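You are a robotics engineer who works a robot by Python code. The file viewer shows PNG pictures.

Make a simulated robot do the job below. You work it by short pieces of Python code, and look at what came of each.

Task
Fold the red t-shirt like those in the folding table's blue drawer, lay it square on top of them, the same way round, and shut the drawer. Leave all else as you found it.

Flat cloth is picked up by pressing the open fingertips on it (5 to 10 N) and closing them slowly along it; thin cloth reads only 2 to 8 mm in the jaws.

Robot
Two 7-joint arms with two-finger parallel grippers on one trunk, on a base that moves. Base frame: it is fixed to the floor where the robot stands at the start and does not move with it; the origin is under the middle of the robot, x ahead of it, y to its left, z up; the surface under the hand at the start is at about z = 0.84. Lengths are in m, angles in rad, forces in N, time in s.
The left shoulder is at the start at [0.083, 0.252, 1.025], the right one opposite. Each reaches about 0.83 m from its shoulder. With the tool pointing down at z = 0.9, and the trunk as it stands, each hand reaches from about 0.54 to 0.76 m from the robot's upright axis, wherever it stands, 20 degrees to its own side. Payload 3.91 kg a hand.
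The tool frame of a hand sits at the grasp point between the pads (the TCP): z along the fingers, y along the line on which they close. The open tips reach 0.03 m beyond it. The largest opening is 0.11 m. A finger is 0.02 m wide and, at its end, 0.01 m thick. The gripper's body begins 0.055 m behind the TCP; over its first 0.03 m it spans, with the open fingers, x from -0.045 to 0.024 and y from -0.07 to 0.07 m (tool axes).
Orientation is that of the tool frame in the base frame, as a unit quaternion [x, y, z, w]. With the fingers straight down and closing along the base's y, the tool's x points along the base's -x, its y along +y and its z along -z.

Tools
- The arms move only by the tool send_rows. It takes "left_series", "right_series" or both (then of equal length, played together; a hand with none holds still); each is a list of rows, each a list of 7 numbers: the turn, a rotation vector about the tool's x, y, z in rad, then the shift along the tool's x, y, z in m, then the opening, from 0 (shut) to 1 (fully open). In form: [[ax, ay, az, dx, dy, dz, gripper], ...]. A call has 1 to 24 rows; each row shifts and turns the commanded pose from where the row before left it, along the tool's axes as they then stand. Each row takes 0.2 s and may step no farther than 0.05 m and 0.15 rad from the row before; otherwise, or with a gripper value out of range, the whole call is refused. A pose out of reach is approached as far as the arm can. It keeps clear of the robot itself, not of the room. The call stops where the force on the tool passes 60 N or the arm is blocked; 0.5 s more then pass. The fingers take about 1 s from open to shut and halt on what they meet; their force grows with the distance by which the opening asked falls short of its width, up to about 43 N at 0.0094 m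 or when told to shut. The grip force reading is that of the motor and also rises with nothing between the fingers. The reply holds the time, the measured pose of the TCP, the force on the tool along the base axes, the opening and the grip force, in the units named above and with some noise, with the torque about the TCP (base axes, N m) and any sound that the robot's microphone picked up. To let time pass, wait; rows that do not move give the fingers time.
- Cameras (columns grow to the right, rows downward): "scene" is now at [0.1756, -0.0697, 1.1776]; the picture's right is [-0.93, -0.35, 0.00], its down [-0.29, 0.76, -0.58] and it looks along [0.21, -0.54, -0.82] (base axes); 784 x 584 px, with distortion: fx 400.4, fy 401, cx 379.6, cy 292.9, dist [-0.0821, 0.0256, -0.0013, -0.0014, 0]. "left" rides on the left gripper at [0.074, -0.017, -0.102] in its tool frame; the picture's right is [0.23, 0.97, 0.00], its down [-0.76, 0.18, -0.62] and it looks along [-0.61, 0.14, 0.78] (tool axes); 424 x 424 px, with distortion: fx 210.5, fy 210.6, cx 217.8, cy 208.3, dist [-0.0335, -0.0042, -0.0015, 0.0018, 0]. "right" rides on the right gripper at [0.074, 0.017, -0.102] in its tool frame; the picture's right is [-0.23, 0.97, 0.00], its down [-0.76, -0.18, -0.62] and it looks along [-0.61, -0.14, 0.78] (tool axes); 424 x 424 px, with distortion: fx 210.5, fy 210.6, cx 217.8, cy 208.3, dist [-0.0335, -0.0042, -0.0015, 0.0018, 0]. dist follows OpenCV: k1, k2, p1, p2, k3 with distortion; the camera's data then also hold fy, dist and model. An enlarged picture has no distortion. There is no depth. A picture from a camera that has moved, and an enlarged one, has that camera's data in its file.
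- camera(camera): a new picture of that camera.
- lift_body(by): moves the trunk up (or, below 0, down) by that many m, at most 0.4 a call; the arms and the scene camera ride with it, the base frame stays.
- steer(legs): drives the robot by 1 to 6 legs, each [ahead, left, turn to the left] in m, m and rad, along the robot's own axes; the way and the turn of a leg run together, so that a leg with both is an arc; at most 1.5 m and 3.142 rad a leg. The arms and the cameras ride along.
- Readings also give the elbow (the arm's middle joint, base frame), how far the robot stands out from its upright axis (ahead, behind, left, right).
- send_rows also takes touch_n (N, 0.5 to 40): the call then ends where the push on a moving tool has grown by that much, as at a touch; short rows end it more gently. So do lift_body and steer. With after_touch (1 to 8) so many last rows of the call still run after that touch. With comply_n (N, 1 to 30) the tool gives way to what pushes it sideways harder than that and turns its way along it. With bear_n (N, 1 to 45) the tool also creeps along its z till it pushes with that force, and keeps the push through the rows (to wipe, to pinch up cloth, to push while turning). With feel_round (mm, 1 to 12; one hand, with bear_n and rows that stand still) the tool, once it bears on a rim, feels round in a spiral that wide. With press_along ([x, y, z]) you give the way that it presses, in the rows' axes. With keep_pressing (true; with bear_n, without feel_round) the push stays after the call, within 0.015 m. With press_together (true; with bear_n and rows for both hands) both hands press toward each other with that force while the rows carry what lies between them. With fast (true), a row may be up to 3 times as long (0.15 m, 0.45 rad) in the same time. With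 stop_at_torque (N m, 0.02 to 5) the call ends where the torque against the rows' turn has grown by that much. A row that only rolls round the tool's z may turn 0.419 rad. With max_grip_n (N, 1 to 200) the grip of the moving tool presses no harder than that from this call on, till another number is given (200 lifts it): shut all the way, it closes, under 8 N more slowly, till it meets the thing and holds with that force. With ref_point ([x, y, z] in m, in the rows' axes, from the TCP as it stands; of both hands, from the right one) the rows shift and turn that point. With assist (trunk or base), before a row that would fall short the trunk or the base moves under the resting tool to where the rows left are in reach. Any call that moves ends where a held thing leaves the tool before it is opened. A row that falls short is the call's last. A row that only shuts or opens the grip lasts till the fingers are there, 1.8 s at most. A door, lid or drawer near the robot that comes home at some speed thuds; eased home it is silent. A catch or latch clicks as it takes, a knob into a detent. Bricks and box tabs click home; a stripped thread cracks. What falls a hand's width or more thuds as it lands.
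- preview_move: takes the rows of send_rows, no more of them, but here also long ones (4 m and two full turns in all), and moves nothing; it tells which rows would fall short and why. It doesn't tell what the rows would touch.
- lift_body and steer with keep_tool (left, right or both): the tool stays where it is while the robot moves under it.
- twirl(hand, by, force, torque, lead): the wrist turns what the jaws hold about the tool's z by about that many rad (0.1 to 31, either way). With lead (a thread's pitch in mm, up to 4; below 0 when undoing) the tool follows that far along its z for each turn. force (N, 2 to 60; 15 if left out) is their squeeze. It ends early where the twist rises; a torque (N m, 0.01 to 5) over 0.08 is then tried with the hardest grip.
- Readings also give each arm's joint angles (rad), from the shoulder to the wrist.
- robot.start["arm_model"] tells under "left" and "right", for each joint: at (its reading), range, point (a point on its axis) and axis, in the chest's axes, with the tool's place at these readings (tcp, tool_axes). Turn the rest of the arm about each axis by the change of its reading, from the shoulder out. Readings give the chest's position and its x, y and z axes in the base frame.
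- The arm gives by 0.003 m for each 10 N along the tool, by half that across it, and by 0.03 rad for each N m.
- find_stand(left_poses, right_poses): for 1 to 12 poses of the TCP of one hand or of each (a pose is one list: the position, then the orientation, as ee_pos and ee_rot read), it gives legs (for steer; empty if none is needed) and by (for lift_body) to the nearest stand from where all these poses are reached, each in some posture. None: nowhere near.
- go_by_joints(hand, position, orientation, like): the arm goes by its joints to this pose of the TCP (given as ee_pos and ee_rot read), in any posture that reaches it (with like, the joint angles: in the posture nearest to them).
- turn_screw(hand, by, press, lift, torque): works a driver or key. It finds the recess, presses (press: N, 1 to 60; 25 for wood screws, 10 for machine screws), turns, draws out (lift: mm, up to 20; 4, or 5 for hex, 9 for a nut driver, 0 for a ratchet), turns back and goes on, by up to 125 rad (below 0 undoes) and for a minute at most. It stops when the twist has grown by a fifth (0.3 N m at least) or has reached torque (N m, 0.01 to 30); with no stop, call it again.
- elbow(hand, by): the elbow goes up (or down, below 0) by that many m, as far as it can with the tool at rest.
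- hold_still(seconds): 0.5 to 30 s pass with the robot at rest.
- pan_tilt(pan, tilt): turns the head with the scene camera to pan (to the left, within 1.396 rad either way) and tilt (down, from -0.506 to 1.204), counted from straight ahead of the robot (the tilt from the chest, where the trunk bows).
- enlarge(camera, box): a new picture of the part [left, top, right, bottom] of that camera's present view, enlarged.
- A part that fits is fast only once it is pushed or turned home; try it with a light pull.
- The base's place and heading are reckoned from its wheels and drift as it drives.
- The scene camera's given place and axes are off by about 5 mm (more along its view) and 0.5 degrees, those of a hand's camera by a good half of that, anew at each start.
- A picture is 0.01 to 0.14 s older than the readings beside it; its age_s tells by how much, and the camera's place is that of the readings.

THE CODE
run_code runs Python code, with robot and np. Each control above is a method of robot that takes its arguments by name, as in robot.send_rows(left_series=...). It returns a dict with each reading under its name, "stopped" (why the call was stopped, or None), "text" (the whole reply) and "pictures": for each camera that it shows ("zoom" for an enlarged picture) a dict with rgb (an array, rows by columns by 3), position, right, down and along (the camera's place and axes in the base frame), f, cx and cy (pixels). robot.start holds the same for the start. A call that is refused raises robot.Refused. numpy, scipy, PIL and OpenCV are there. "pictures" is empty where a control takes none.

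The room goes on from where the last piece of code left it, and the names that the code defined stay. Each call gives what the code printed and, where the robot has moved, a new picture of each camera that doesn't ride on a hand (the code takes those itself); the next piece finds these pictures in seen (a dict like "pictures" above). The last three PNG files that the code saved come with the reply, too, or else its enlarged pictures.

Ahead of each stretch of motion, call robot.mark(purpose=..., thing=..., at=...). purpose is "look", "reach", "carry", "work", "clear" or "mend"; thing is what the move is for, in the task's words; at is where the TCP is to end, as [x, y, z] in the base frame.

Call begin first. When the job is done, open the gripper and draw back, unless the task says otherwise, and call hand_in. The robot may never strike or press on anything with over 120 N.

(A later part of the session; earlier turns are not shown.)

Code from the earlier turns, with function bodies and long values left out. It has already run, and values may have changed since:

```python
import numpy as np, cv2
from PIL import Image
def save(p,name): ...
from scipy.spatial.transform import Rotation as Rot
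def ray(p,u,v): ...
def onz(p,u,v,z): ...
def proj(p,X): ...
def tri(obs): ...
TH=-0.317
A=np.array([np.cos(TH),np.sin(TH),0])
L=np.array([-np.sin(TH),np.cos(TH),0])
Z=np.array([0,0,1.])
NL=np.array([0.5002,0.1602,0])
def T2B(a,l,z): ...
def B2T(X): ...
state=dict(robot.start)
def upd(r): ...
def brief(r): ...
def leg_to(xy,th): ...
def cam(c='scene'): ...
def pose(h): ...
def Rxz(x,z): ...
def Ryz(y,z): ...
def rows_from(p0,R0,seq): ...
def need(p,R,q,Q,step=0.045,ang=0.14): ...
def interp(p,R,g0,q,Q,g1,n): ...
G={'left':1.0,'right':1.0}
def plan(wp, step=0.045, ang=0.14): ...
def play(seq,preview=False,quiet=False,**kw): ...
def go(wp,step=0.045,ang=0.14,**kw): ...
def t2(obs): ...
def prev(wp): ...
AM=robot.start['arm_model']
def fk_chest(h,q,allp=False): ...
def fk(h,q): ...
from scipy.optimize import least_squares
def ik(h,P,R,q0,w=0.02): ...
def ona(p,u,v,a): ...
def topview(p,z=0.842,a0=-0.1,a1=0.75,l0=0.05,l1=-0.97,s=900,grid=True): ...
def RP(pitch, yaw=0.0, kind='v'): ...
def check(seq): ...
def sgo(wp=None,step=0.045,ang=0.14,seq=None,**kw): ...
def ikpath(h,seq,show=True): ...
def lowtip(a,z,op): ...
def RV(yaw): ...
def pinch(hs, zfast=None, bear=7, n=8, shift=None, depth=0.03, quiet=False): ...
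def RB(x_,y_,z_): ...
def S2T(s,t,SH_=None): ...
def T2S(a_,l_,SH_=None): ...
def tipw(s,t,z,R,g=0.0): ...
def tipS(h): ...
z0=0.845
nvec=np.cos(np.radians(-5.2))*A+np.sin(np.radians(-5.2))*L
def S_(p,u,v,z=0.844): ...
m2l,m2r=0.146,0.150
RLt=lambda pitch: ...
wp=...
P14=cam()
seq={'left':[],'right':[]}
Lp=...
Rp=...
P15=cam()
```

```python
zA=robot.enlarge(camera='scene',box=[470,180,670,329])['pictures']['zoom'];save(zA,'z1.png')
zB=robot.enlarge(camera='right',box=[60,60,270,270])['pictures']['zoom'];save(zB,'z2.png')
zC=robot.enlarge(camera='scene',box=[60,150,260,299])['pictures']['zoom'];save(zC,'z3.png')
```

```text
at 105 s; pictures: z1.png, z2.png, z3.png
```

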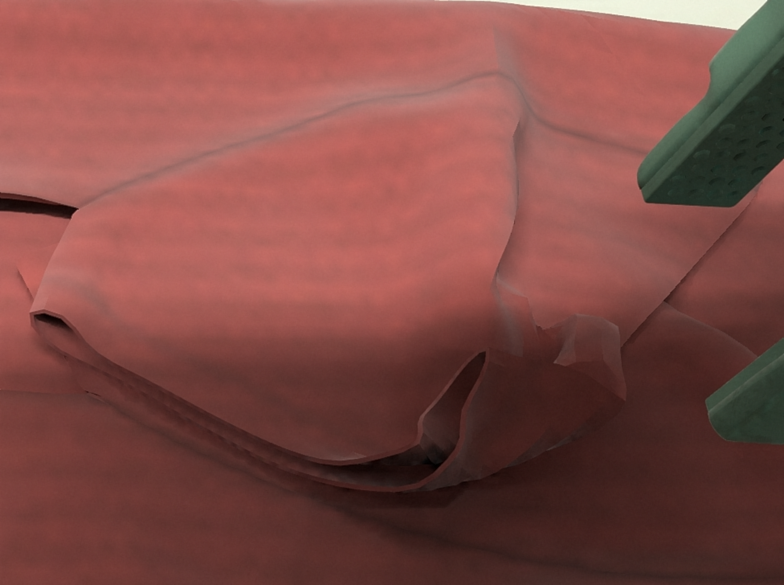

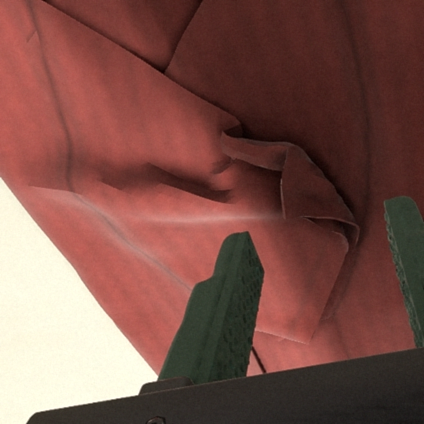

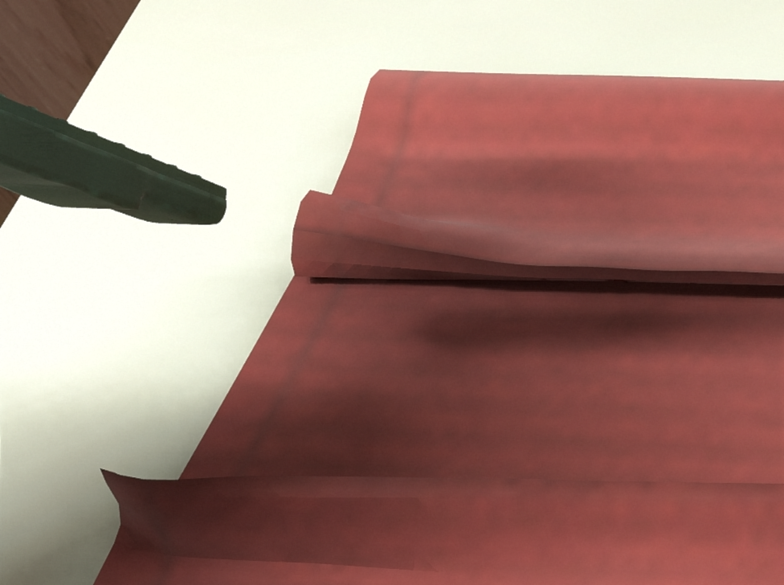

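```python
def t3(obs):
    X,e=tri(obs);T=B2T(X);return T,T2S(T[0],T[1]),np.round(np.ravel(e),1)
for a_,b_ in [((622,345),(240,128)),((580,315),(222,135)),((485,352),(283,217)),((625,398),(290,145)),((420,488),(358,228)),((33,315),(310,343)),((497,75),(75,192)),((668,300),(165,72)),((515,130),(105,185)),((497,278),(230,200))]:
    print(a_,*t3([(zA,*a_),(zB,*b_)]))
PL4=cam('left');PR5=cam('right')
print(t3([(PL4,323,218),(P15,84,271)]),t3([(PL4,223,159),(P15,135,197)]),t3([(PL4,175,138),(P15,153,165)]),t3([(PL4,416,257),(P15,54,355)]))
```

```text
(622, 345) [ 0.116  -0.6489  0.8691] [ 0.5556 -0.0157] [ 2.   4.3 -1.9  1.8]
(580, 315) [ 0.1298 -0.6468  0.8627] [ 0.5522 -0.0022] [ 3.8  8.9 -3.9  3.7]
(485, 352) [ 0.1098 -0.6056  0.8777] [ 0.513  -0.0258] [ 0.1  0.5 -0.2  0.2]
(625, 398) [ 0.0944 -0.6371  0.8762] [ 0.5458 -0.0383] [ 1.7  3.2 -1.5  1.4]
(420, 488) [ 0.0771 -0.5831  0.8657] [ 0.4936 -0.0604] [-0.5 -0.8  0.3 -0.3]
(33, 315) [ 0.1379 -0.4979  0.8587] [ 0.4032 -0.0076] [ 1.9  8.4 -2.5  2.3]
(497, 75) [ 0.2127 -0.6465  0.8743] [0.5445 0.0803] [ 0.4  7.1 -3.4  2.4]
(668, 300) [ 0.1425 -0.6794  0.8559] [0.5836 0.0134] [ 0.2  0.7 -0.3  0.3]
(515, 130) [ 0.193  -0.6454  0.8733] [0.5451 0.0607] [ 0.1  1.4 -0.7  0.5]
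(497, 278) [ 0.135  -0.6196  0.8744] [0.5247 0.0006] [ 1.9  6.  -2.5  2.2]
(array([ 0.1311, -0.0981,  0.8693]), array([ 0.0057, -0.0506]), array([-0. ,  0.6,  0.6, -0. ])) (array([ 0.2395, -0.1153,  0.8675]), array([0.013 , 0.0589]), array([ 0.1,  0.4,  0.3, -0.1])) (array([ 0.3076, -0.1143,  0.8606]), array([0.0058, 0.1266]), array([ 1.1,  1.5,  1.3, -1. ])) (array([ 0.0478, -0.0882,  0.8497]), array([ 0.0034, -0.1344]), array([-0. ,  0.3,  0.4,  0. ]))
at 105 s; pictures: none, as the robot has not moved
```

```python
zD=robot.enlarge(camera='right',box=[284,0,424,200])['pictures']['zoom'];save(zD,'z1.png')
x,y,h=state['robot x, y, heading'];bT=B2T([x,y,0]);print(bT,state['stands out'])
for u,v in [(322,50),(372,40),(322,72),(323,105),(323,125)]: print(u,v,B2T(onz(PR5,u,v,0.02))-bT)
for z in (0.3,0.45,0.6): print(z,B2T(onz(PR5,338,82,z))-bT,B2T(onz(PR5,338,160,z))-bT)
Image.fromarray(topview(PR5,z=0.85,s=1600,a0=-0.08,a1=0.34,l0=-0.45,l1=-0.9)).save('top.png')
```

```text
[-0.3366 -0.3825  0.    ] [0.58, 0.32, 0.59, 0.58]
322 50 [ 0.0969 -0.1697  0.02  ]
372 40 [-0.0834 -0.1494  0.02  ]
322 72 [ 0.1008 -0.0925  0.02  ]
323 105 [0.1022 0.0399 0.02  ]
323 125 [0.1053 0.1306 0.02  ]
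0.3 [ 0.1317 -0.1087  0.3   ] [0.1305 0.1632 0.3   ]
0.45 [ 0.1809 -0.1476  0.45  ] [0.18   0.0706 0.45  ]
0.6 [ 0.2301 -0.1865  0.6   ] [ 0.2294 -0.022   0.6   ]
at 105 s; pictures: z1.png, top.png
```

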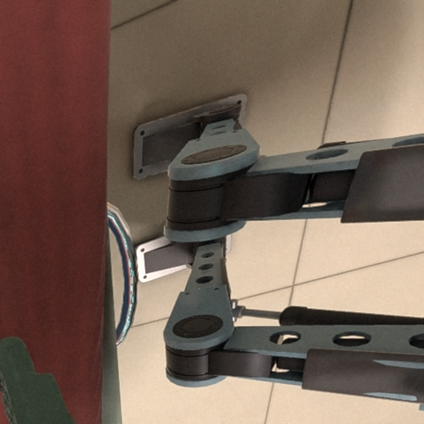

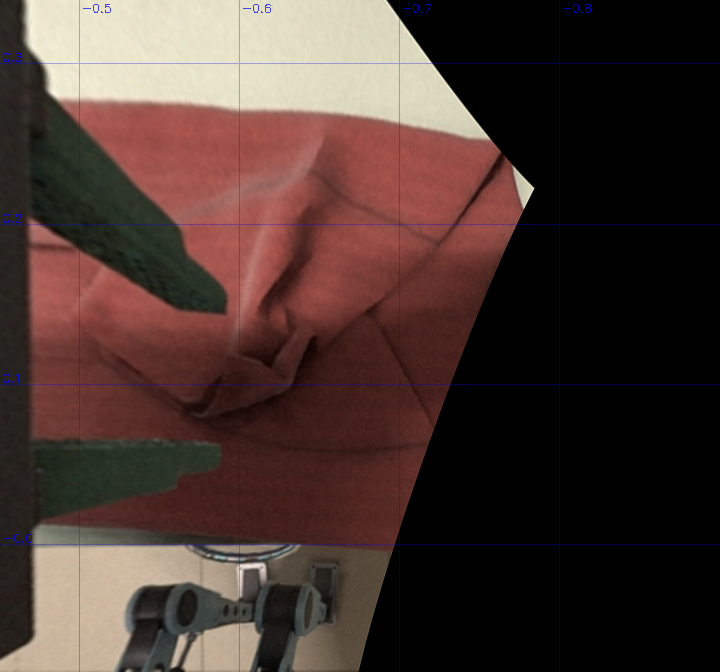

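```python
C0=np.array(robot.start['chest axes']).T; c0=np.array([0.063,-0.0026,1.0385])
def fkb(h,q,base):
    a,l,psi=base;th=TH+np.radians(psi)
    Rz=Rot.from_rotvec([0,0,th]).as_matrix();C=Rz@C0;c=T2B(a,l,0)+Rz@c0
    P,M,pts=fk_chest(h,q,True);return C@P+c,C@M,pts@C.T+c
def ikb(h,P,R,q0,base,w=0.02):
    rg=np.array(AM[h]['range']);q0=np.clip(q0,rg[:,0]+0.031,rg[:,1]-0.031)
    def f(q):
        p,M,_=fkb(h,q,base)
        return np.r_[(p-P)*10,Rot.from_matrix(R.as_matrix().T@M).as_rotvec()*2,w*(q-q0)]
    s=least_squares(f,q0,bounds=(rg[:,0]+0.03,rg[:,1]-0.03));e=f(s.x)
    return s.x,np.linalg.norm(e[:3])/10,np.linalg.norm(e[3:6])/2
print(B2T(fkb('left',state['left_joint angles'],(bT[0],bT[1],-0.1))[0]),B2T(state['left_ee_pos']))
uvec=np.sin(np.radians(-5.2))*A-np.cos(np.radians(-5.2))*L
def RBeta(beta,yaw=0.0):
    b=np.radians(beta);return Rot.from_rotvec(-nvec*b*np.sign(np.cross(-nvec,-Z)@uvec))*Rot.from_rotvec(Z*np.radians(yaw))*RLt(90)
print(B2T(RBeta(30).apply([0,0,1])+NL),B2T(RBeta(30).apply([1,0,0])+NL))
def arc(th,sm=0.34,rad=0.305,k=0.88):
    t=np.radians(th);return sm+rad*np.cos(t),0.85+0.012*th/180+k*rad*np.sin(t)
def trial(bs,b0=-25,b1=65,show=True):
    q={'left':np.array([2.2,0.5,-1.4,1.2,1.4,-1.6,2.2]),'right':np.array([2.2,0.8,-1.4,1.9,1.4,-1.7,-0.2])}
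    for th,base in bs:
        s_,z_=arc(th);R=RBeta(b0+(b1-b0)*th/180);o=[];pts={}
        for h,t in (('left',0.10),('right',-0.09)):
            q[h],e1,e2=ikb(h,tipw(s_,t,z_,R)[0],R,q[h],base);pts[h]=fkb(h,q[h],base)[2]
            o.append('%s e=%.3f/%.2f'%(q[h].round(2),e1,e2))
        print(th,base,*o)
for psi in (-25,-40):
    b1_=(-0.29,-0.52,psi);b2_=(-0.29-0.36*uvec@A,-0.52+0.36,psi)
    trial([(0,b1_),(25,b1_),(55,b1_),(125,b2_),(155,b2_),(180,b2_)])
```

```text
[ 0.19   -0.129   0.9512] [ 0.1952 -0.1292  0.9542]
[-0.0453 -0.4979 -0.866 ] [-0.0785 -0.8625  0.5   ]
0 (-0.29, -0.52, -25) [ 2.25 -0.17 -1.66  0.84  1.59 -1.98  2.9 ] e=0.000/0.00 [ 1.97  0.66 -1.27  2.16  1.72 -1.41 -0.44] e=0.000/0.00
25 (-0.29, -0.52, -25) [ 2.51  0.07 -1.63  1.13  1.85 -1.9   2.97] e=0.000/0.00 [ 2.31  0.42 -1.22  2.02  1.92 -1.66 -0.23] e=0.000/0.00
55 (-0.29, -0.52, -25) [ 2.68  0.48 -1.5   1.44  2.   -1.87  2.97] e=0.000/0.00 [ 2.65 -0.04 -1.22  1.57  2.07 -1.91 -0.15] e=0.000/0.00
125 (np.float64(-0.2573722711287991), -0.16000000000000003, -25) [ 2.51  0.81 -1.32  1.75  2.03 -1.35  2.97] e=0.000/0.00 [ 2.94 -0.22 -1.56  1.48  2.15 -1.98 -0.29] e=0.022/0.15
155 (np.float64(-0.2573722711287991), -0.16000000000000003, -25) [ 2.23  1.32 -1.38  2.06  2.15 -0.97  2.58] e=0.000/0.00 [ 2.79 -0.37 -1.57  1.53  2.04 -1.97 -0.12] e=0.077/0.33
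180 (np.float64(-0.2573722711287991), -0.16000000000000003, -25) [ 1.9   1.46 -1.51  2.05  2.52 -0.65  1.88] e=0.000/0.00 [ 2.38 -0.37 -1.65  1.62  1.75 -1.98  0.03] e=0.118/0.57
0 (-0.29, -0.52, -40) [ 2.7   0.09 -2.43  1.33  2.31 -1.5   2.97] e=0.000/0.00 [ 1.97  0.3  -1.28  1.89  1.71 -1.49 -0.6 ] e=0.000/0.00
25 (-0.29, -0.52, -40) [ 2.94  0.34 -2.28  1.5   2.3  -1.54  2.97] e=0.001/0.01 [ 2.28  0.1  -1.22  1.77  1.86 -1.7  -0.43] e=0.000/0.00
55 (-0.29, -0.52, -40) [ 2.94  0.84 -1.81  1.67  2.14 -1.82  2.97] e=0.008/0.07 [ 2.66 -0.32 -1.16  1.32  1.97 -1.94 -0.38] e=0.000/0.00
125 (np.float64(-0.2573722711287991), -0.16000000000000003, -40) [ 2.94  1.21 -1.76  1.95  2.15 -1.31  2.97] e=0.002/0.03 [ 2.94 -0.37 -1.42  1.37  2.   -1.98 -0.48] e=0.028/0.18
155 (np.float64(-0.2573722711287991), -0.16000000000000003, -40) [ 2.87  1.8  -1.88  2.22  2.11 -1.14  2.63] e=0.000/0.00 [ 2.94 -0.37 -1.5   1.64  1.99 -1.7  -0.31] e=0.112/0.52
180 (np.float64(-0.2573722711287991), -0.16000000000000003, -40) [ 2.91  2.11 -2.27  2.18  2.15 -0.98  2.14] e=0.000/0.00 [ 2.42 -0.37 -1.57  1.78  1.58 -1.82 -0.16] e=0.164/0.75
at 105 s; pictures: none, as the robot has not moved
```

```python
t0=0.005
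def frame(th):
    # strip pose after turning by th degrees: pivot (s=0.36,t=t0) follows a path that keeps it on the table
    p0=S2T(0.36,t0)
    ac=np.interp(th,[0,10,20,30,40,50,60,74,85,95.2],[p0[0],0.18,0.213,0.248,0.281,0.309,0.328,0.339,0.336,0.330])
    lc=p0[1]+(-0.556-p0[1])*th/95.2
    S=dict(o=np.zeros(2),ang=-5.2+th);S['o']=np.array([ac,lc])-S2T(0.36,t0,S);return S
def presspt(s,t,th,z,yaw0,g):
    a,l=S2T(s,t,frame(th));return (T2B(a,l,z),RV(yaw0+th),g)
gL=gR=0.03/0.11
YL,YR=-20,-5.2
app={'left':[presspt(0.13,0.011,0,0.93,YL,gL),presspt(0.13,0.011,0,0.886,YL,gL)],'right':[presspt(0.355,0.011,0,0.935,YR,gR),presspt(0.355,0.011,0,0.886,YR,gR)]}
s=plan(app)
full={h:[s[h][i] for i in range(2,len(s[h]),3)]+[presspt(*( (0.13,0.011) if h=='left' else (0.355,0.011)),th,0.874,YL if h=='left' else YR,gL) for th in np.linspace(0,95.2,9)] for h in s}
for h in full: ikpath(h,full[h])
print(check(full))
```

```text
[ 0.1922 -0.1502  0.949 ] [ 2.08  0.97 -1.17  2.09  1.36 -1.56  2.16] 0.0 0.0
    [ 0.1892 -0.1713  0.9438] [ 2.1   0.9  -1.19  2.01  1.47 -1.6   1.76] 0.0 0.0
    [ 0.1862 -0.1924  0.9386] [ 2.12  0.8  -1.21  1.92  1.55 -1.68  1.4 ] 0.0 0.0
    [ 0.1832 -0.2134  0.9335] [ 2.14  0.69 -1.25  1.82  1.6  -1.78  1.05] 0.0 0.0
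    [ 0.1812 -0.2275  0.908 ] [ 2.12  0.62 -1.3   1.79  1.59 -1.81  0.82] 0.0 0.0
    [ 0.1812 -0.2275  0.874 ] [ 2.07  0.63 -1.34  1.8   1.53 -1.76  0.82] 0.0 0.0
    [ 0.1654 -0.2393  0.874 ] [ 2.07  0.62 -1.33  1.86  1.54 -1.76  1.09] 0.0 0.0
    [ 0.1586 -0.2611  0.874 ] [ 2.07  0.56 -1.34  1.86  1.54 -1.77  1.35] 0.0 0.0
    [ 0.1552 -0.2923  0.874 ] [ 2.07  0.48 -1.34  1.83  1.53 -1.77  1.61] 0.0 0.0
    [ 0.1516 -0.3321  0.874 ] [ 2.08  0.37 -1.35  1.77  1.52 -1.77  1.87] 0.0 0.0
    [ 0.1438 -0.3794  0.874 ] [ 2.08  0.24 -1.36  1.7   1.51 -1.77  2.14] 0.0 0.0
    [ 0.1289 -0.4327  0.874 ] [ 2.09  0.09 -1.37  1.62  1.5  -1.76  2.41] 0.0 0.0
    [ 0.1126 -0.4902  0.874 ] [ 2.1  -0.08 -1.38  1.49  1.48 -1.76  2.66] 0.0 0.0
    [ 0.1   -0.55   0.874] [ 2.11 -0.26 -1.39  1.29  1.46 -1.74  2.86] 0.0 0.0
    [ 0.0957 -0.5817  0.954 ] [ 2.31  0.83 -1.35  2.15  1.75 -1.79  0.2 ] 0.0 0.0
    [ 0.1135 -0.5462  0.9488] [ 2.32  0.7  -1.39  2.05  1.74 -1.77  0.56] 0.0 0.0
    [ 0.1312 -0.5107  0.9436] [ 2.32  0.59 -1.43  1.93  1.74 -1.75  0.9 ] 0.0 0.0
    [ 0.1489 -0.4752  0.9385] [ 2.32  0.47 -1.46  1.81  1.74 -1.72  1.22] 0.0 0.0
    [ 0.1608 -0.4515  0.9105] [ 2.28  0.41 -1.5   1.74  1.69 -1.67  1.43] 0.0 0.0
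    [ 0.1608 -0.4515  0.874 ] [ 2.23  0.41 -1.54  1.76  1.63 -1.62  1.43] 0.0 0.0
    [ 0.1916 -0.4628  0.874 ] [ 2.22  0.41 -1.54  1.65  1.63 -1.62  1.12] 0.0 0.0
    [ 0.2304 -0.4743  0.874 ] [ 2.22  0.38 -1.54  1.49  1.61 -1.63  0.78] 0.0 0.0
    [ 0.2694 -0.4861  0.874 ] [ 2.22  0.34 -1.54  1.3   1.61 -1.63  0.43] 0.0 0.0
    [ 0.3033 -0.4982  0.874 ] [ 2.22  0.29 -1.54  1.12  1.6  -1.63  0.09] 0.0 0.0
    [ 0.3265 -0.5107  0.874 ] [ 2.22  0.25 -1.55  0.97  1.59 -1.63 -0.23] 0.0 0.0
    [ 0.3348 -0.5235  0.874 ] [ 2.22  0.25 -1.55  0.92  1.59 -1.63 -0.48] 0.0 0.0
    [ 0.3328 -0.5366  0.874 ] [ 2.22  0.29 -1.55  0.96  1.59 -1.63 -0.69] 0.0 0.0
    [ 0.325 -0.55   0.874] [ 2.22  0.34 -1.54  1.04  1.59 -1.63 -0.88] 0.0 0.0
every row is in reach
at 105 s; pictures: scene
```

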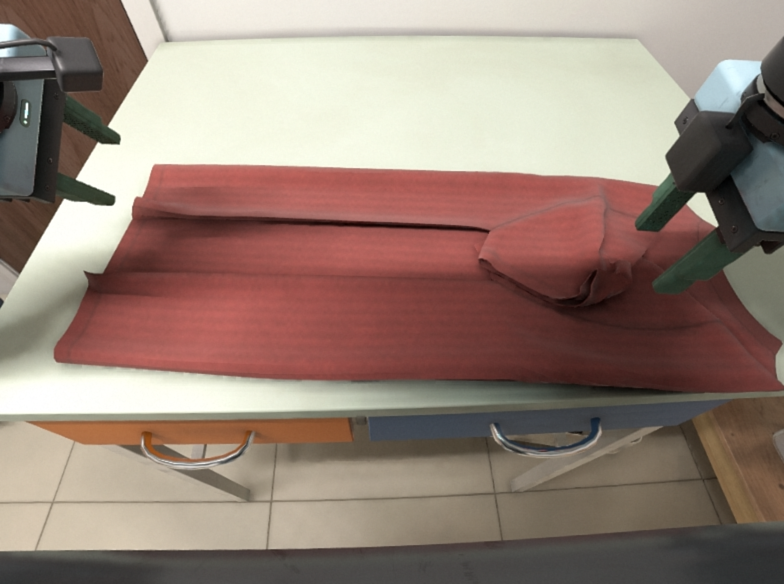

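```python
YL=-30
app={'left':[presspt(0.13,0.009,0,0.925,YL,gL),presspt(0.13,0.009,0,0.883,YL,gL)],'right':[presspt(0.355,0.009,0,0.935,YR,gR),presspt(0.355,0.009,0,0.883,YR,gR)]}
robot.mark(purpose="reach", thing="red t-shirt's back", at=app['right'][-1][0].tolist())
r=sgo(app,quiet=True)
seq={h:[(pose(h)[0]-Z*0.008*i,pose(h)[1],G[h]) for i in (1,2)] for h in ('left','right')}
r=play(seq,touch_n=3)
def turnseq(ths,hold=0):
    out={}
    for h,(s_,y0) in dict(left=(0.13,YL),right=(0.355,YR)).items():
        z=pose(h)[0][2];out[h]=[presspt(s_,0.009,th,z,y0,gL) for th in ths]
    return out
robot.mark(purpose="work", thing="red t-shirt", at=presspt(0.355,0.009,95.2,0.872,YR,gR)[0].tolist())
r=play(turnseq([0,0,0,1,3,6,9.5,13,17,21,25,29,32]),bear_n=4)
```

```text
t 110.5 stopped: stopped in row 2 (left hand): the force on the tool changed by as much as was asked; the commanded pose now lies on the row's line, as far along as the tool got
  left T [ 0.1794 -0.2272  0.8749] F [0.5, -0.1, 1.8] open 0.0297 grip 0.1 q [2.138, 0.641, -1.428, 1.806, 1.581, -1.7, 0.644]
  right T [ 0.1575 -0.4509  0.8734] F [0.1, -0.3, -0.1] open 0.0297 grip 0.0 q [2.21, 0.414, -1.522, 1.766, 1.625, -1.627, 1.442]
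   left joints allow a turn about the tool's z of [3.491, -2.269]
   right joints allow a turn about the tool's z of [1.571, -4.363]
   stopped in row 2 (left hand) the force on the tool changed by as much as was asked; the commanded pose now lies on the row's line, as far along as the tool got
  base [0.0611, -0.0983, -0.319] chest [0.1243, -0.1216, 1.0404]
t 113.6 stopped: None
  left T [ 0.154  -0.282   0.8746] F [1.1, 0.6, 4.0] open 0.0294 grip 0.1 q [2.126, 0.52, -1.417, 1.848, 1.571, -1.709, 1.365]
  right T [ 0.2558 -0.4827  0.8705] F [-1.3, 0.8, 3.6] open 0.0297 grip 0.1 q [2.185, 0.356, -1.506, 1.367, 1.576, -1.649, 0.536]
   left joints allow a turn about the tool's z of [4.363, -1.571]
   right joints allow a turn about the tool's z of [2.443, -3.491]
  base [0.0611, -0.0983, -0.319] chest [0.124, -0.1212, 1.0404]
at 114 s; pictures: scene
```

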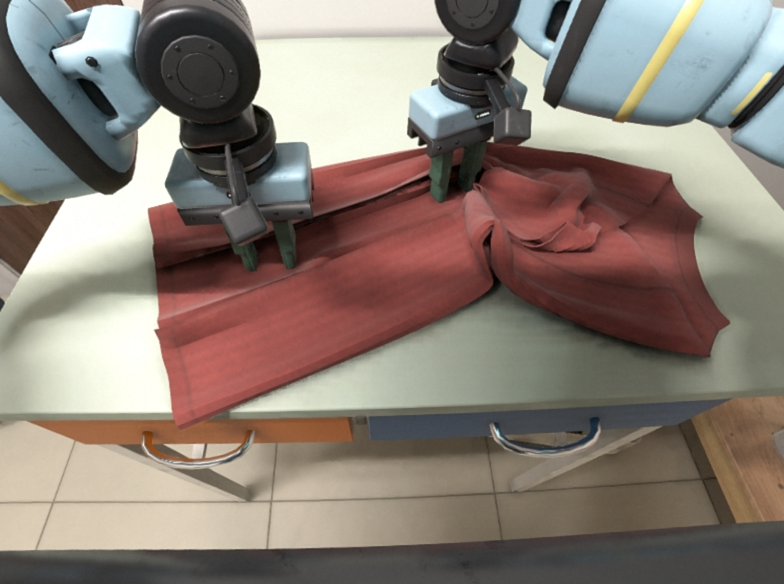

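```python
P16=seen['scene']
Image.fromarray(topview(P16,z=0.85,s=1100,a0=-0.1,a1=0.5)).save('top.png')
save(robot.enlarge(camera='scene',box=[420,120,760,373])['pictures']['zoom'],'z1.png')
a=np.hstack([cam('left')['rgb'],cam('right')['rgb']]);Image.fromarray(a.astype(np.uint8)).save('h.png')
```

```text
at 114 s; pictures: top.png, z1.png, h.png
```

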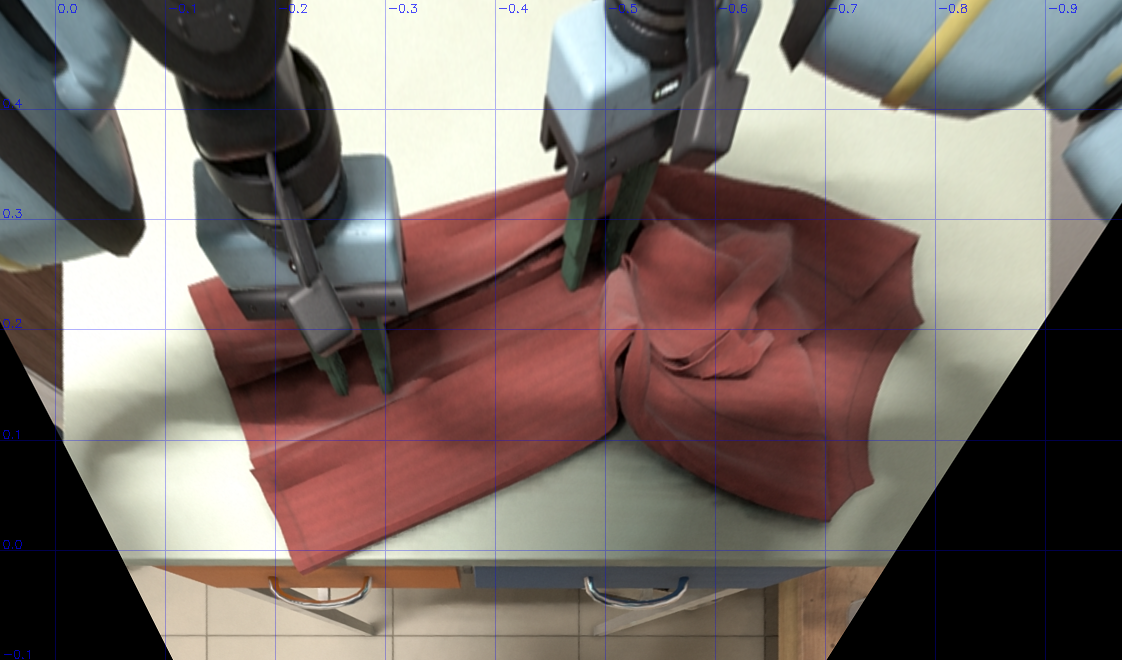

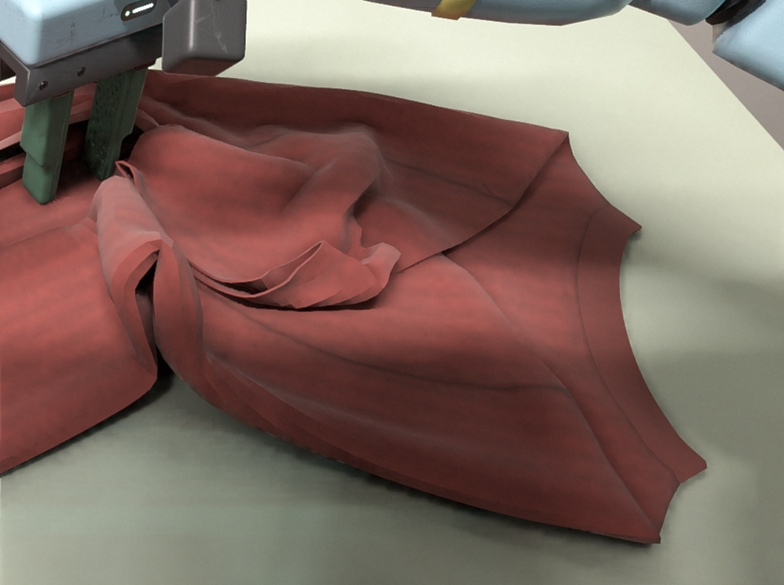

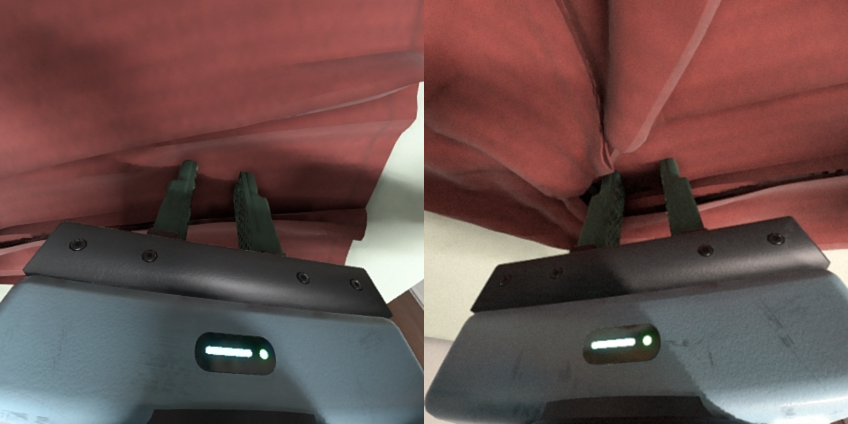

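```python
robot.mark(purpose="mend", thing="red t-shirt", at=presspt(0.355,0.009,16,0.872,YR,gR)[0].tolist())
r=play(turnseq([32,30,27,24,21,18,16,15]),bear_n=4)
P17=cam()
Image.fromarray(topview(P17,z=0.85,s=1100,a0=-0.1,a1=0.5)).save('top.png')
a=np.hstack([cam('left')['rgb'],cam('right')['rgb']]);Image.fromarray(a.astype(np.uint8)).save('h.png')
```

```text
t 116.0 stopped: None
  left T [ 0.1612 -0.246   0.8745] F [-1.1, -1.3, 4.7] open 0.0297 grip 0.4 q [2.114, 0.613, -1.4, 1.866, 1.571, -1.714, 0.99]
  right T [ 0.2003 -0.467   0.8708] F [1.4, -0.8, 3.4] open 0.0297 grip 0.0 q [2.171, 0.41, -1.484, 1.621, 1.576, -1.656, 1.04]
   left joints allow a turn about the tool's z of [3.84, -1.92]
   right joints allow a turn about the tool's z of [1.92, -4.014]
  base [0.0611, -0.0983, -0.319] chest [0.1241, -0.1216, 1.0404]
at 116 s; pictures: scene, top.png, h.png
```

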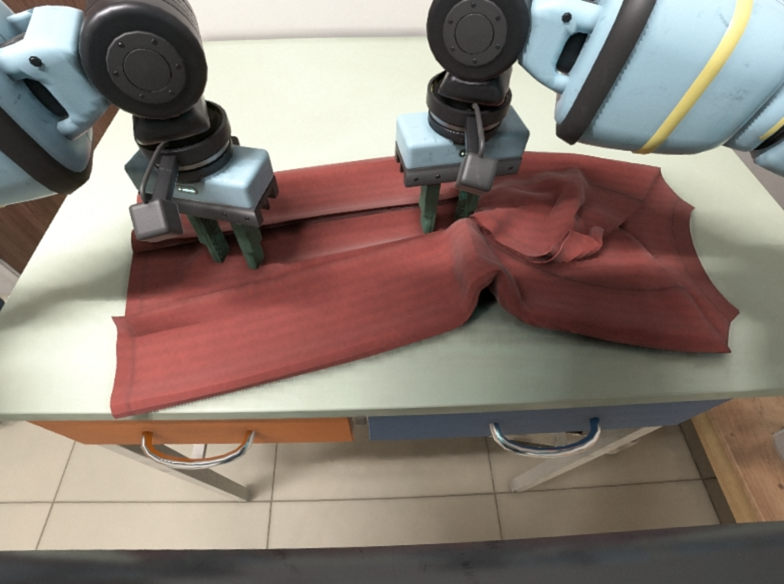

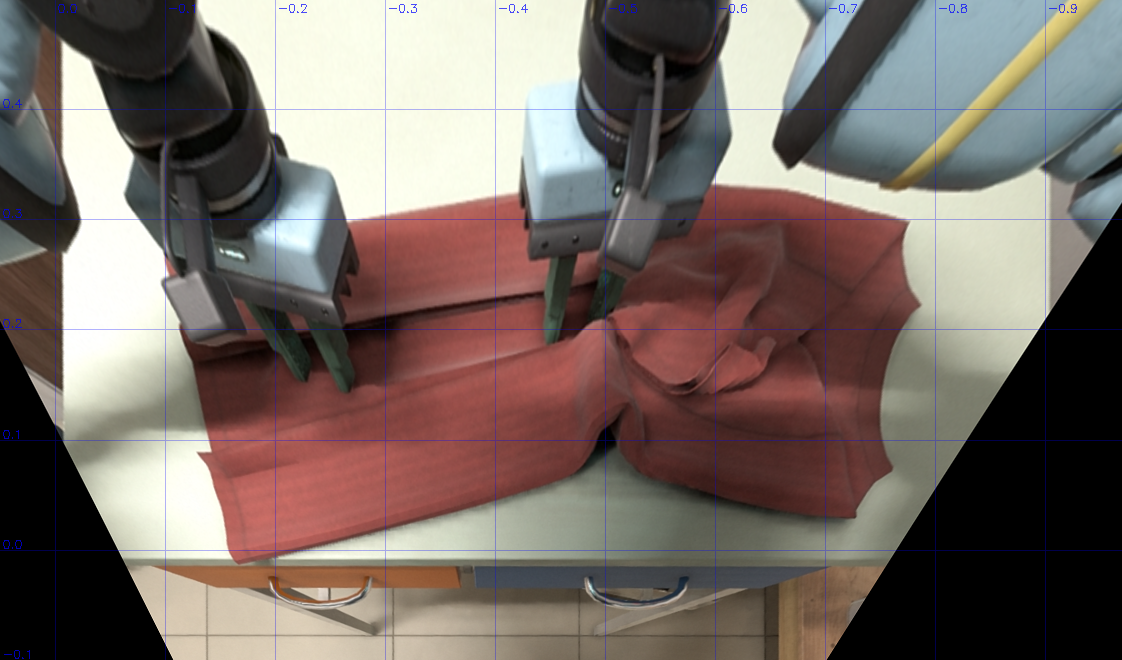

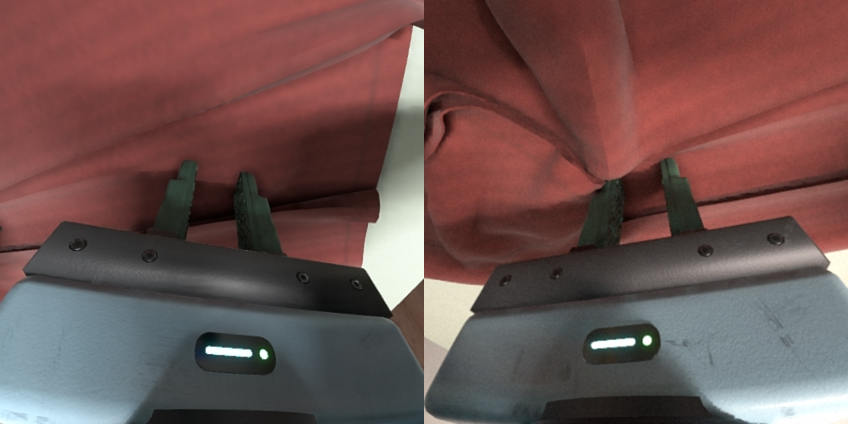

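```python
def RG(gam,beta):
    # jaws close across a strip whose hem-to-collar direction is gam deg from -L toward +A; camera toward the hem; beta>0 points the fingers toward the collar side
    return RP(90-beta,gam-90,'h')
def pairw(Ma,Ml,gam,z,beta,half=0.088,g=0.0):
    a=np.radians(gam);n=np.array([np.cos(a),np.sin(a)]);R=RG(gam,beta);o={}
    for h,sg in (('left',1),('right',-1)):
        q=np.array([Ma,Ml])+sg*half*n;o[h]=(T2B(q[0],q[1],z)-R.apply([0,0,0.03]),R,g)
    return o
def trial2(lst,base,q=None):
    q=q or {'left':np.array([2.1,0.0,-1.4,1.1,1.4,-1.7,0.0]),'right':np.array([2.2,0.4,-1.4,2.0,1.7,-1.6,2.6])}
    for w in lst:
        o=[];pw=pairw(*w)
        for h in ('left','right'):
            q[h],e1,e2=ikb(h,pw[h][0],pw[h][1],q[h],base);o.append('%s e=%.3f/%.2f'%(q[h].round(2),e1,e2))
        print(w,*o)
path=[(0.169,-0.72,-10,0.85,-12),(0.17,-0.71,0,0.95,-5),(0.17,-0.67,15,1.08,10),(0.17,-0.62,35,1.2,25),(0.18,-0.59,55,1.30,38),(0.21,-0.59,75,1.335,45),(0.30,-0.60,90,1.335,50),(0.40,-0.60,90,1.26,50),(0.49,-0.60,90,1.15,55),(0.36,-0.60,90,1.11,60),(0.24,-0.60,90,1.0,65),(0.16,-0.60,90,0.89,70)]
for base in [(-0.33,-0.66,0),(-0.33,-0.58,-12)]:
    print(base);trial2(path,base)
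```

```text
(-0.33, -0.66, 0)
(0.169, -0.72, -10, 0.85, -12) [ 2.21 -0.3  -1.48  0.7   1.39 -1.8  -0.76] e=0.000/0.00 [ 2.94  0.3  -2.29  2.08  2.22 -0.71  2.97] e=0.004/0.05
(0.17, -0.71, 0, 0.95, -5) [ 2.35 -0.19 -1.34  0.76  1.5  -1.9  -0.62] e=0.000/0.00 [ 2.94  0.39 -1.98  1.96  2.24 -1.2   2.89] e=0.000/0.00
(0.17, -0.67, 15, 1.08, 10) [ 2.47  0.07 -1.14  0.94  1.63 -1.95 -0.34] e=0.000/0.00 [ 2.94  0.2  -1.66  1.57  2.24 -1.79  2.66] e=0.000/0.00
(0.17, -0.62, 35, 1.2, 25) [ 2.6   0.29 -1.    1.07  1.67 -1.93 -0.02] e=0.000/0.00 [ 2.94  0.09 -1.42  1.36  1.95 -1.98  2.25] e=0.030/0.22
(0.18, -0.59, 55, 1.3, 38) [ 2.76  0.38 -0.96  1.08  1.58 -1.89  0.24] e=0.000/0.00 [ 2.94  0.03 -1.22  1.22  1.48 -1.98  1.65] e=0.044/0.33
(0.21, -0.59, 75, 1.335, 45) [ 2.85  0.38 -1.03  1.13  1.41 -1.87  0.53] e=0.000/0.00 [ 2.94 -0.03 -1.11  1.    1.19 -1.98  1.11] e=0.017/0.12
(0.3, -0.6, 90, 1.335, 50) [ 2.86  0.24 -1.16  0.94  1.21 -1.75  0.62] e=0.000/0.00 [ 2.92 -0.12 -1.16  0.56  1.14 -1.69  0.63] e=0.000/0.00
(0.4, -0.6, 90, 1.26, 50) [ 2.71  0.17 -1.22  0.74  1.14 -1.52  0.52] e=0.000/0.00 [ 2.79 -0.27 -1.2   0.19  1.1  -1.39  0.45] e=0.004/0.02
(0.49, -0.6, 90, 1.15, 55) [ 2.49  0.16 -1.29  0.71  1.03 -1.2   0.56] e=0.000/0.00 [ 2.56 -0.27 -1.27  0.19  1.01 -1.09  0.5 ] e=0.006/0.03
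(0.36, -0.6, 90, 1.11, 60) [ 2.39  0.56 -1.28  1.68  0.87 -1.46  1.06] e=0.000/0.00 [ 2.42  0.23 -1.32  1.47  0.8  -1.52  1.17] e=0.000/0.00
(0.24, -0.6, 90, 1.0, 65) [ 2.2   0.74 -1.36  2.31  0.6  -1.65  1.44] e=0.000/0.00 [ 2.26  0.33 -1.44  2.09  0.58 -1.79  1.57] e=0.000/0.00
(0.16, -0.6, 90, 0.89, 70) [ 2.    0.66 -1.69  2.48  0.13 -1.87  1.69] e=0.024/0.06 [ 2.22  0.23 -1.83  2.32  0.35 -1.98  1.98] e=0.000/0.00
(-0.33, -0.58, -12)
(0.169, -0.72, -10, 0.85, -12) [ 2.2  -0.21 -1.47  0.72  1.4  -1.83 -0.63] e=0.000/0.00 [ 2.61  0.44 -1.93  2.01  1.9  -1.06  2.97] e=0.000/0.00
(0.17, -0.71, 0, 0.95, -5) [ 2.33 -0.08 -1.33  0.83  1.5  -1.92 -0.45] e=0.000/0.00 [ 2.74  0.4  -1.79  1.87  2.11 -1.36  2.74] e=0.000/0.00
(0.17, -0.67, 15, 1.08, 10) [ 2.46  0.19 -1.13  1.07  1.63 -1.96 -0.13] e=0.000/0.00 [ 2.93  0.17 -1.68  1.53  2.2  -1.77  2.43] e=0.000/0.00
(0.17, -0.62, 35, 1.2, 25) [ 2.6   0.41 -1.    1.24  1.66 -1.96  0.22] e=0.000/0.00 [ 2.94  0.06 -1.4   1.33  1.89 -1.98  2.04] e=0.022/0.16
(0.18, -0.59, 55, 1.3, 38) [ 2.78  0.47 -0.97  1.24  1.54 -1.96  0.47] e=0.000/0.00 [ 2.94 -0.01 -1.18  1.17  1.44 -1.98  1.47] e=0.031/0.23
(0.21, -0.59, 75, 1.335, 45) [ 2.89  0.44 -1.06  1.25  1.37 -1.98  0.72] e=0.000/0.00 [ 2.94 -0.13 -1.    0.84  1.13 -1.98  0.91] e=0.003/0.02
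(0.3, -0.6, 90, 1.335, 50) [ 2.89  0.33 -1.2   1.07  1.17 -1.88  0.79] e=0.000/0.00 [ 2.94 -0.31 -0.79  0.23  0.9  -1.57  0.34] e=0.002/0.01
(0.4, -0.6, 90, 1.26, 50) [ 2.72  0.34 -1.27  0.98  1.09 -1.66  0.73] e=0.000/0.00 [ 2.75 -0.34 -0.83  0.19  0.85 -1.3   0.32] e=0.017/0.07
(0.49, -0.6, 90, 1.15, 55) [ 2.5   0.39 -1.34  1.01  0.95 -1.36  0.79] e=0.000/0.00 [ 2.51 -0.36 -0.9   0.19  0.76 -0.97  0.36] e=0.025/0.09
(0.36, -0.6, 90, 1.11, 60) [ 2.44  0.66 -1.33  1.79  0.86 -1.62  1.21] e=0.000/0.00 [ 2.2   0.04 -0.99  1.36  0.59 -1.51  0.84] e=0.000/0.00
(0.24, -0.6, 90, 1.0, 65) [ 2.28  0.73 -1.43  2.37  0.64 -1.87  1.61] e=0.000/0.00 [ 1.92  0.24 -1.12  2.04  0.37 -1.73  1.14] e=0.000/0.00
(0.16, -0.6, 90, 0.89, 70) [ 2.55  0.32 -2.18  2.48  0.64 -1.98  2.44] e=0.023/0.08 [ 1.7   0.34 -1.41  2.33 -0.03 -1.79  1.33] e=0.000/0.00
at 116 s; pictures: none, as the robot has not moved
```

```python
robot.mark(purpose="clear", thing="red t-shirt", at=(pose('right')[0]+Z*0.1).tolist())
r=upd(robot.lift_body(by=0.1));brief(r)
print(r['chest axes'],r['trunk travel left (down, up)'],r['stands out'],r['head pan, tilt'])
x,y,h=state['robot x, y, heading'];Rz=Rot.from_rotvec([0,0,h]).as_matrix()
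print(Rz.T@(np.array(r['chest position'])-[x,y,0]),Rz.T@np.array(r['chest axes']).T)
P18=cam();print(Rz.T@(P18['position']-[x,y,0]))
Image.fromarray(topview(P18,z=0.85,s=1100,a0=-0.1,a1=0.5)).save('top.png')
```

```text
t 117.8 stopped: None
  left T [ 0.1618 -0.245   0.9719] F [0.1, 0.1, 0.0] open 0.0297 grip 0.1 q [1.737, 0.511, -1.049, 1.798, 1.365, -1.976, 0.915]
  right T [ 0.2004 -0.4673  0.968 ] F [0.1, -0.1, 0.0] open 0.0297 grip 0.0 q [1.766, 0.304, -1.065, 1.546, 1.264, -1.96, 0.942]
  base [0.0612, -0.0983, -0.319] chest [0.1078, -0.1159, 1.136]
[[0.8407, -0.2783, -0.4645], [0.3142, 0.9493, 0.0], [0.4409, -0.1459, 0.8856]] [-0.39, 0.124] [0.59, 0.29, 0.47, 0.4] [-0.03, 0.977]
[ 0.0498 -0.0021  1.136 ] [[ 0.8856  0.0006  0.4644]
 [-0.0006  0.9999 -0.0003]
 [-0.4645  0.      0.8856]]
[ 0.1929 -0.0044  1.2844]
at 118 s; pictures: scene, top.png
```

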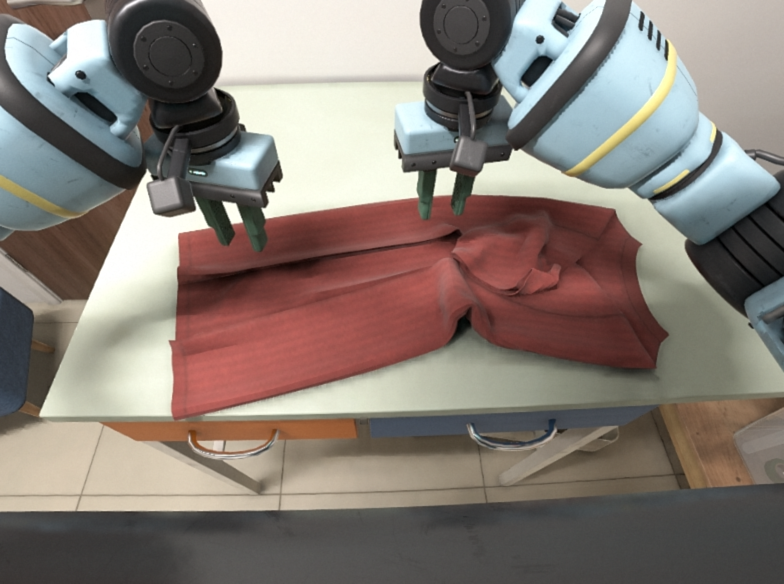

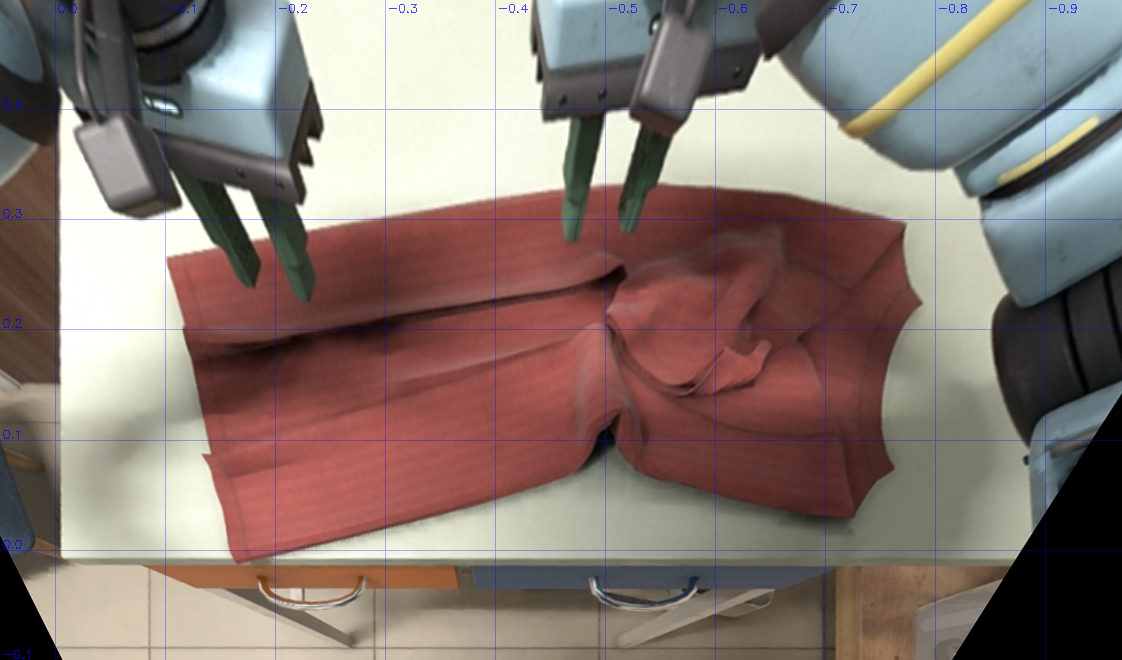

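```python
def setchest(dz):
    global C0,c0
    pitch=np.interp(dz,[0,0.1,0.2],[0.6,0.483,0.34]);C0=Rot.from_rotvec([0,pitch,0]).as_matrix();c0=np.array([np.interp(dz,[0,0.1,0.2],[0.063,0.05,0.033]),-0.002,1.037+dz])
setchest(0.1)
path=[(0.169,-0.72,-10,0.85,-10),(0.17,-0.70,2,0.97,0),(0.17,-0.67,15,1.08,15),(0.175,-0.64,35,1.2,30),(0.185,-0.62,55,1.30,42),(0.21,-0.61,75,1.335,50),(0.30,-0.61,90,1.335,55),(0.40,-0.61,90,1.26,55),(0.49,-0.61,90,1.15,60),(0.36,-0.61,90,1.11,62),(0.24,-0.61,90,1.0,65),(0.16,-0.61,90,0.89,68)]
for base in [(-0.31,-0.62,-10),(-0.30,-0.56,-20)]:
    print(base);trial2(path,base)
```

```text
(-0.31, -0.62, -10)
(0.169, -0.72, -10, 0.85, -10) [ 1.93 -0.08 -1.56  0.96  1.37 -1.67 -0.54] e=0.000/0.00 [ 1.34  0.27 -1.01  2.01  1.04 -1.93  2.97] e=0.000/0.00
(0.17, -0.7, 2, 0.97, 0) [ 2.06  0.16 -1.38  1.23  1.51 -1.76 -0.29] e=0.000/0.00 [ 1.84  0.22 -1.16  1.91  1.49 -1.98  2.97] e=0.004/0.03
(0.17, -0.67, 15, 1.08, 15) [ 2.14  0.41 -1.19  1.48  1.62 -1.73 -0.04] e=0.000/0.00 [ 2.36  0.09 -1.38  1.72  1.82 -1.98  2.8 ] e=0.000/0.00
(0.175, -0.64, 35, 1.2, 30) [ 2.26  0.61 -1.03  1.65  1.65 -1.71  0.32] e=0.000/0.00 [ 2.79  0.   -1.54  1.52  1.91 -1.98  2.24] e=0.000/0.00
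(0.185, -0.62, 55, 1.3, 42) [ 2.44  0.67 -0.98  1.7   1.55 -1.76  0.65] e=0.000/0.00 [ 2.94  0.01 -1.51  1.4   1.71 -1.95  1.73] e=0.000/0.00
(0.21, -0.61, 75, 1.335, 50) [ 2.55  0.65 -1.03  1.77  1.36 -1.86  0.95] e=0.000/0.00 [ 2.91  0.11 -1.49  1.44  1.53 -1.71  1.38] e=0.000/0.00
(0.3, -0.61, 90, 1.335, 55) [ 2.55  0.57 -1.17  1.64  1.11 -1.84  1.05] e=0.000/0.00 [ 2.76  0.12 -1.52  1.23  1.4  -1.38  1.  ] e=0.000/0.00
(0.4, -0.61, 90, 1.26, 55) [ 2.39  0.56 -1.27  1.49  0.97 -1.59  0.97] e=0.000/0.00 [ 2.58 -0.02 -1.61  0.94  1.31 -1.18  0.88] e=0.000/0.00
(0.49, -0.61, 90, 1.15, 60) [ 2.18  0.55 -1.36  1.37  0.75 -1.26  1.02] e=0.000/0.00 [ 2.34 -0.18 -1.71  0.6   1.18 -0.87  0.83] e=0.000/0.00
(0.36, -0.61, 90, 1.11, 62) [ 2.11  0.75 -1.38  1.99  0.64 -1.54  1.33] e=0.000/0.00 [ 2.38  0.19 -1.72  1.56  0.82 -1.17  1.45] e=0.000/0.00
(0.24, -0.61, 90, 1.0, 65) [ 1.89  0.79 -1.54  2.44  0.3  -1.8   1.65] e=0.000/0.00 [ 2.23  0.26 -1.84  2.07  0.47 -1.49  1.84] e=0.000/0.00
(0.16, -0.61, 90, 0.89, 68) [ 1.53  0.7  -1.77  2.48 -0.26 -1.98  1.73] e=0.004/0.01 [ 2.    0.17 -2.08  2.21  0.13 -1.75  2.07] e=0.000/0.00
(-0.3, -0.56, -20)
(0.169, -0.72, -10, 0.85, -10) [ 1.92  0.03 -1.55  1.03  1.38 -1.68 -0.4 ] e=0.000/0.00 [ 1.89  0.38 -1.58  1.94  1.44 -1.38  2.96] e=0.000/0.00
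(0.17, -0.7, 2, 0.97, 0) [ 2.05  0.27 -1.37  1.33  1.52 -1.76 -0.13] e=0.000/0.00 [ 2.14  0.26 -1.47  1.88  1.68 -1.67  2.81] e=0.000/0.00
(0.17, -0.67, 15, 1.08, 15) [ 2.13  0.52 -1.18  1.6   1.62 -1.74  0.14] e=0.000/0.00 [ 2.38  0.08 -1.4   1.71  1.79 -1.94  2.62] e=0.000/0.00
(0.175, -0.64, 35, 1.2, 30) [ 2.28  0.7  -1.03  1.77  1.64 -1.74  0.51] e=0.000/0.00 [ 2.73  0.01 -1.46  1.55  1.81 -1.98  2.11] e=0.000/0.00
(0.185, -0.62, 55, 1.3, 42) [ 2.49  0.73 -0.99  1.81  1.54 -1.84  0.83] e=0.000/0.00 [ 2.88  0.02 -1.42  1.43  1.63 -1.91  1.62] e=0.000/0.00
(0.21, -0.61, 75, 1.335, 50) [ 2.62  0.69 -1.07  1.85  1.38 -1.98  1.12] e=0.000/0.00 [ 2.84  0.11 -1.39  1.44  1.48 -1.66  1.26] e=0.000/0.00
(0.3, -0.61, 90, 1.335, 55) [ 2.61  0.63 -1.22  1.72  1.13 -1.97  1.18] e=0.000/0.00 [ 2.69  0.06 -1.41  1.16  1.38 -1.33  0.86] e=0.000/0.00
(0.4, -0.61, 90, 1.26, 55) [ 2.44  0.68 -1.32  1.62  0.98 -1.72  1.11] e=0.000/0.00 [ 2.52 -0.14 -1.49  0.79  1.32 -1.13  0.69] e=0.000/0.00
(0.49, -0.61, 90, 1.15, 60) [ 2.23  0.71 -1.43  1.55  0.74 -1.4   1.16] e=0.000/0.00 [ 2.29 -0.37 -1.57  0.33  1.26 -0.77  0.53] e=0.005/0.02
(0.36, -0.61, 90, 1.11, 62) [ 2.18  0.84 -1.45  2.1   0.67 -1.69  1.47] e=0.000/0.00 [ 2.26  0.12 -1.57  1.49  0.78 -1.11  1.25] e=0.000/0.00
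(0.24, -0.61, 90, 1.0, 65) [ 2.11  0.75 -1.77  2.48  0.45 -1.98  1.94] e=0.003/0.01 [ 2.07  0.28 -1.69  2.04  0.38 -1.38  1.61] e=0.000/0.00
(0.16, -0.61, 90, 0.89, 68) [ 2.33  0.05 -2.53  2.48  0.69 -1.98  2.97] e=0.006/0.02 [ 1.84  0.3  -1.93  2.21 -0.04 -1.56  1.79] e=0.000/0.00
at 118 s; pictures: none, as the robot has not moved
```

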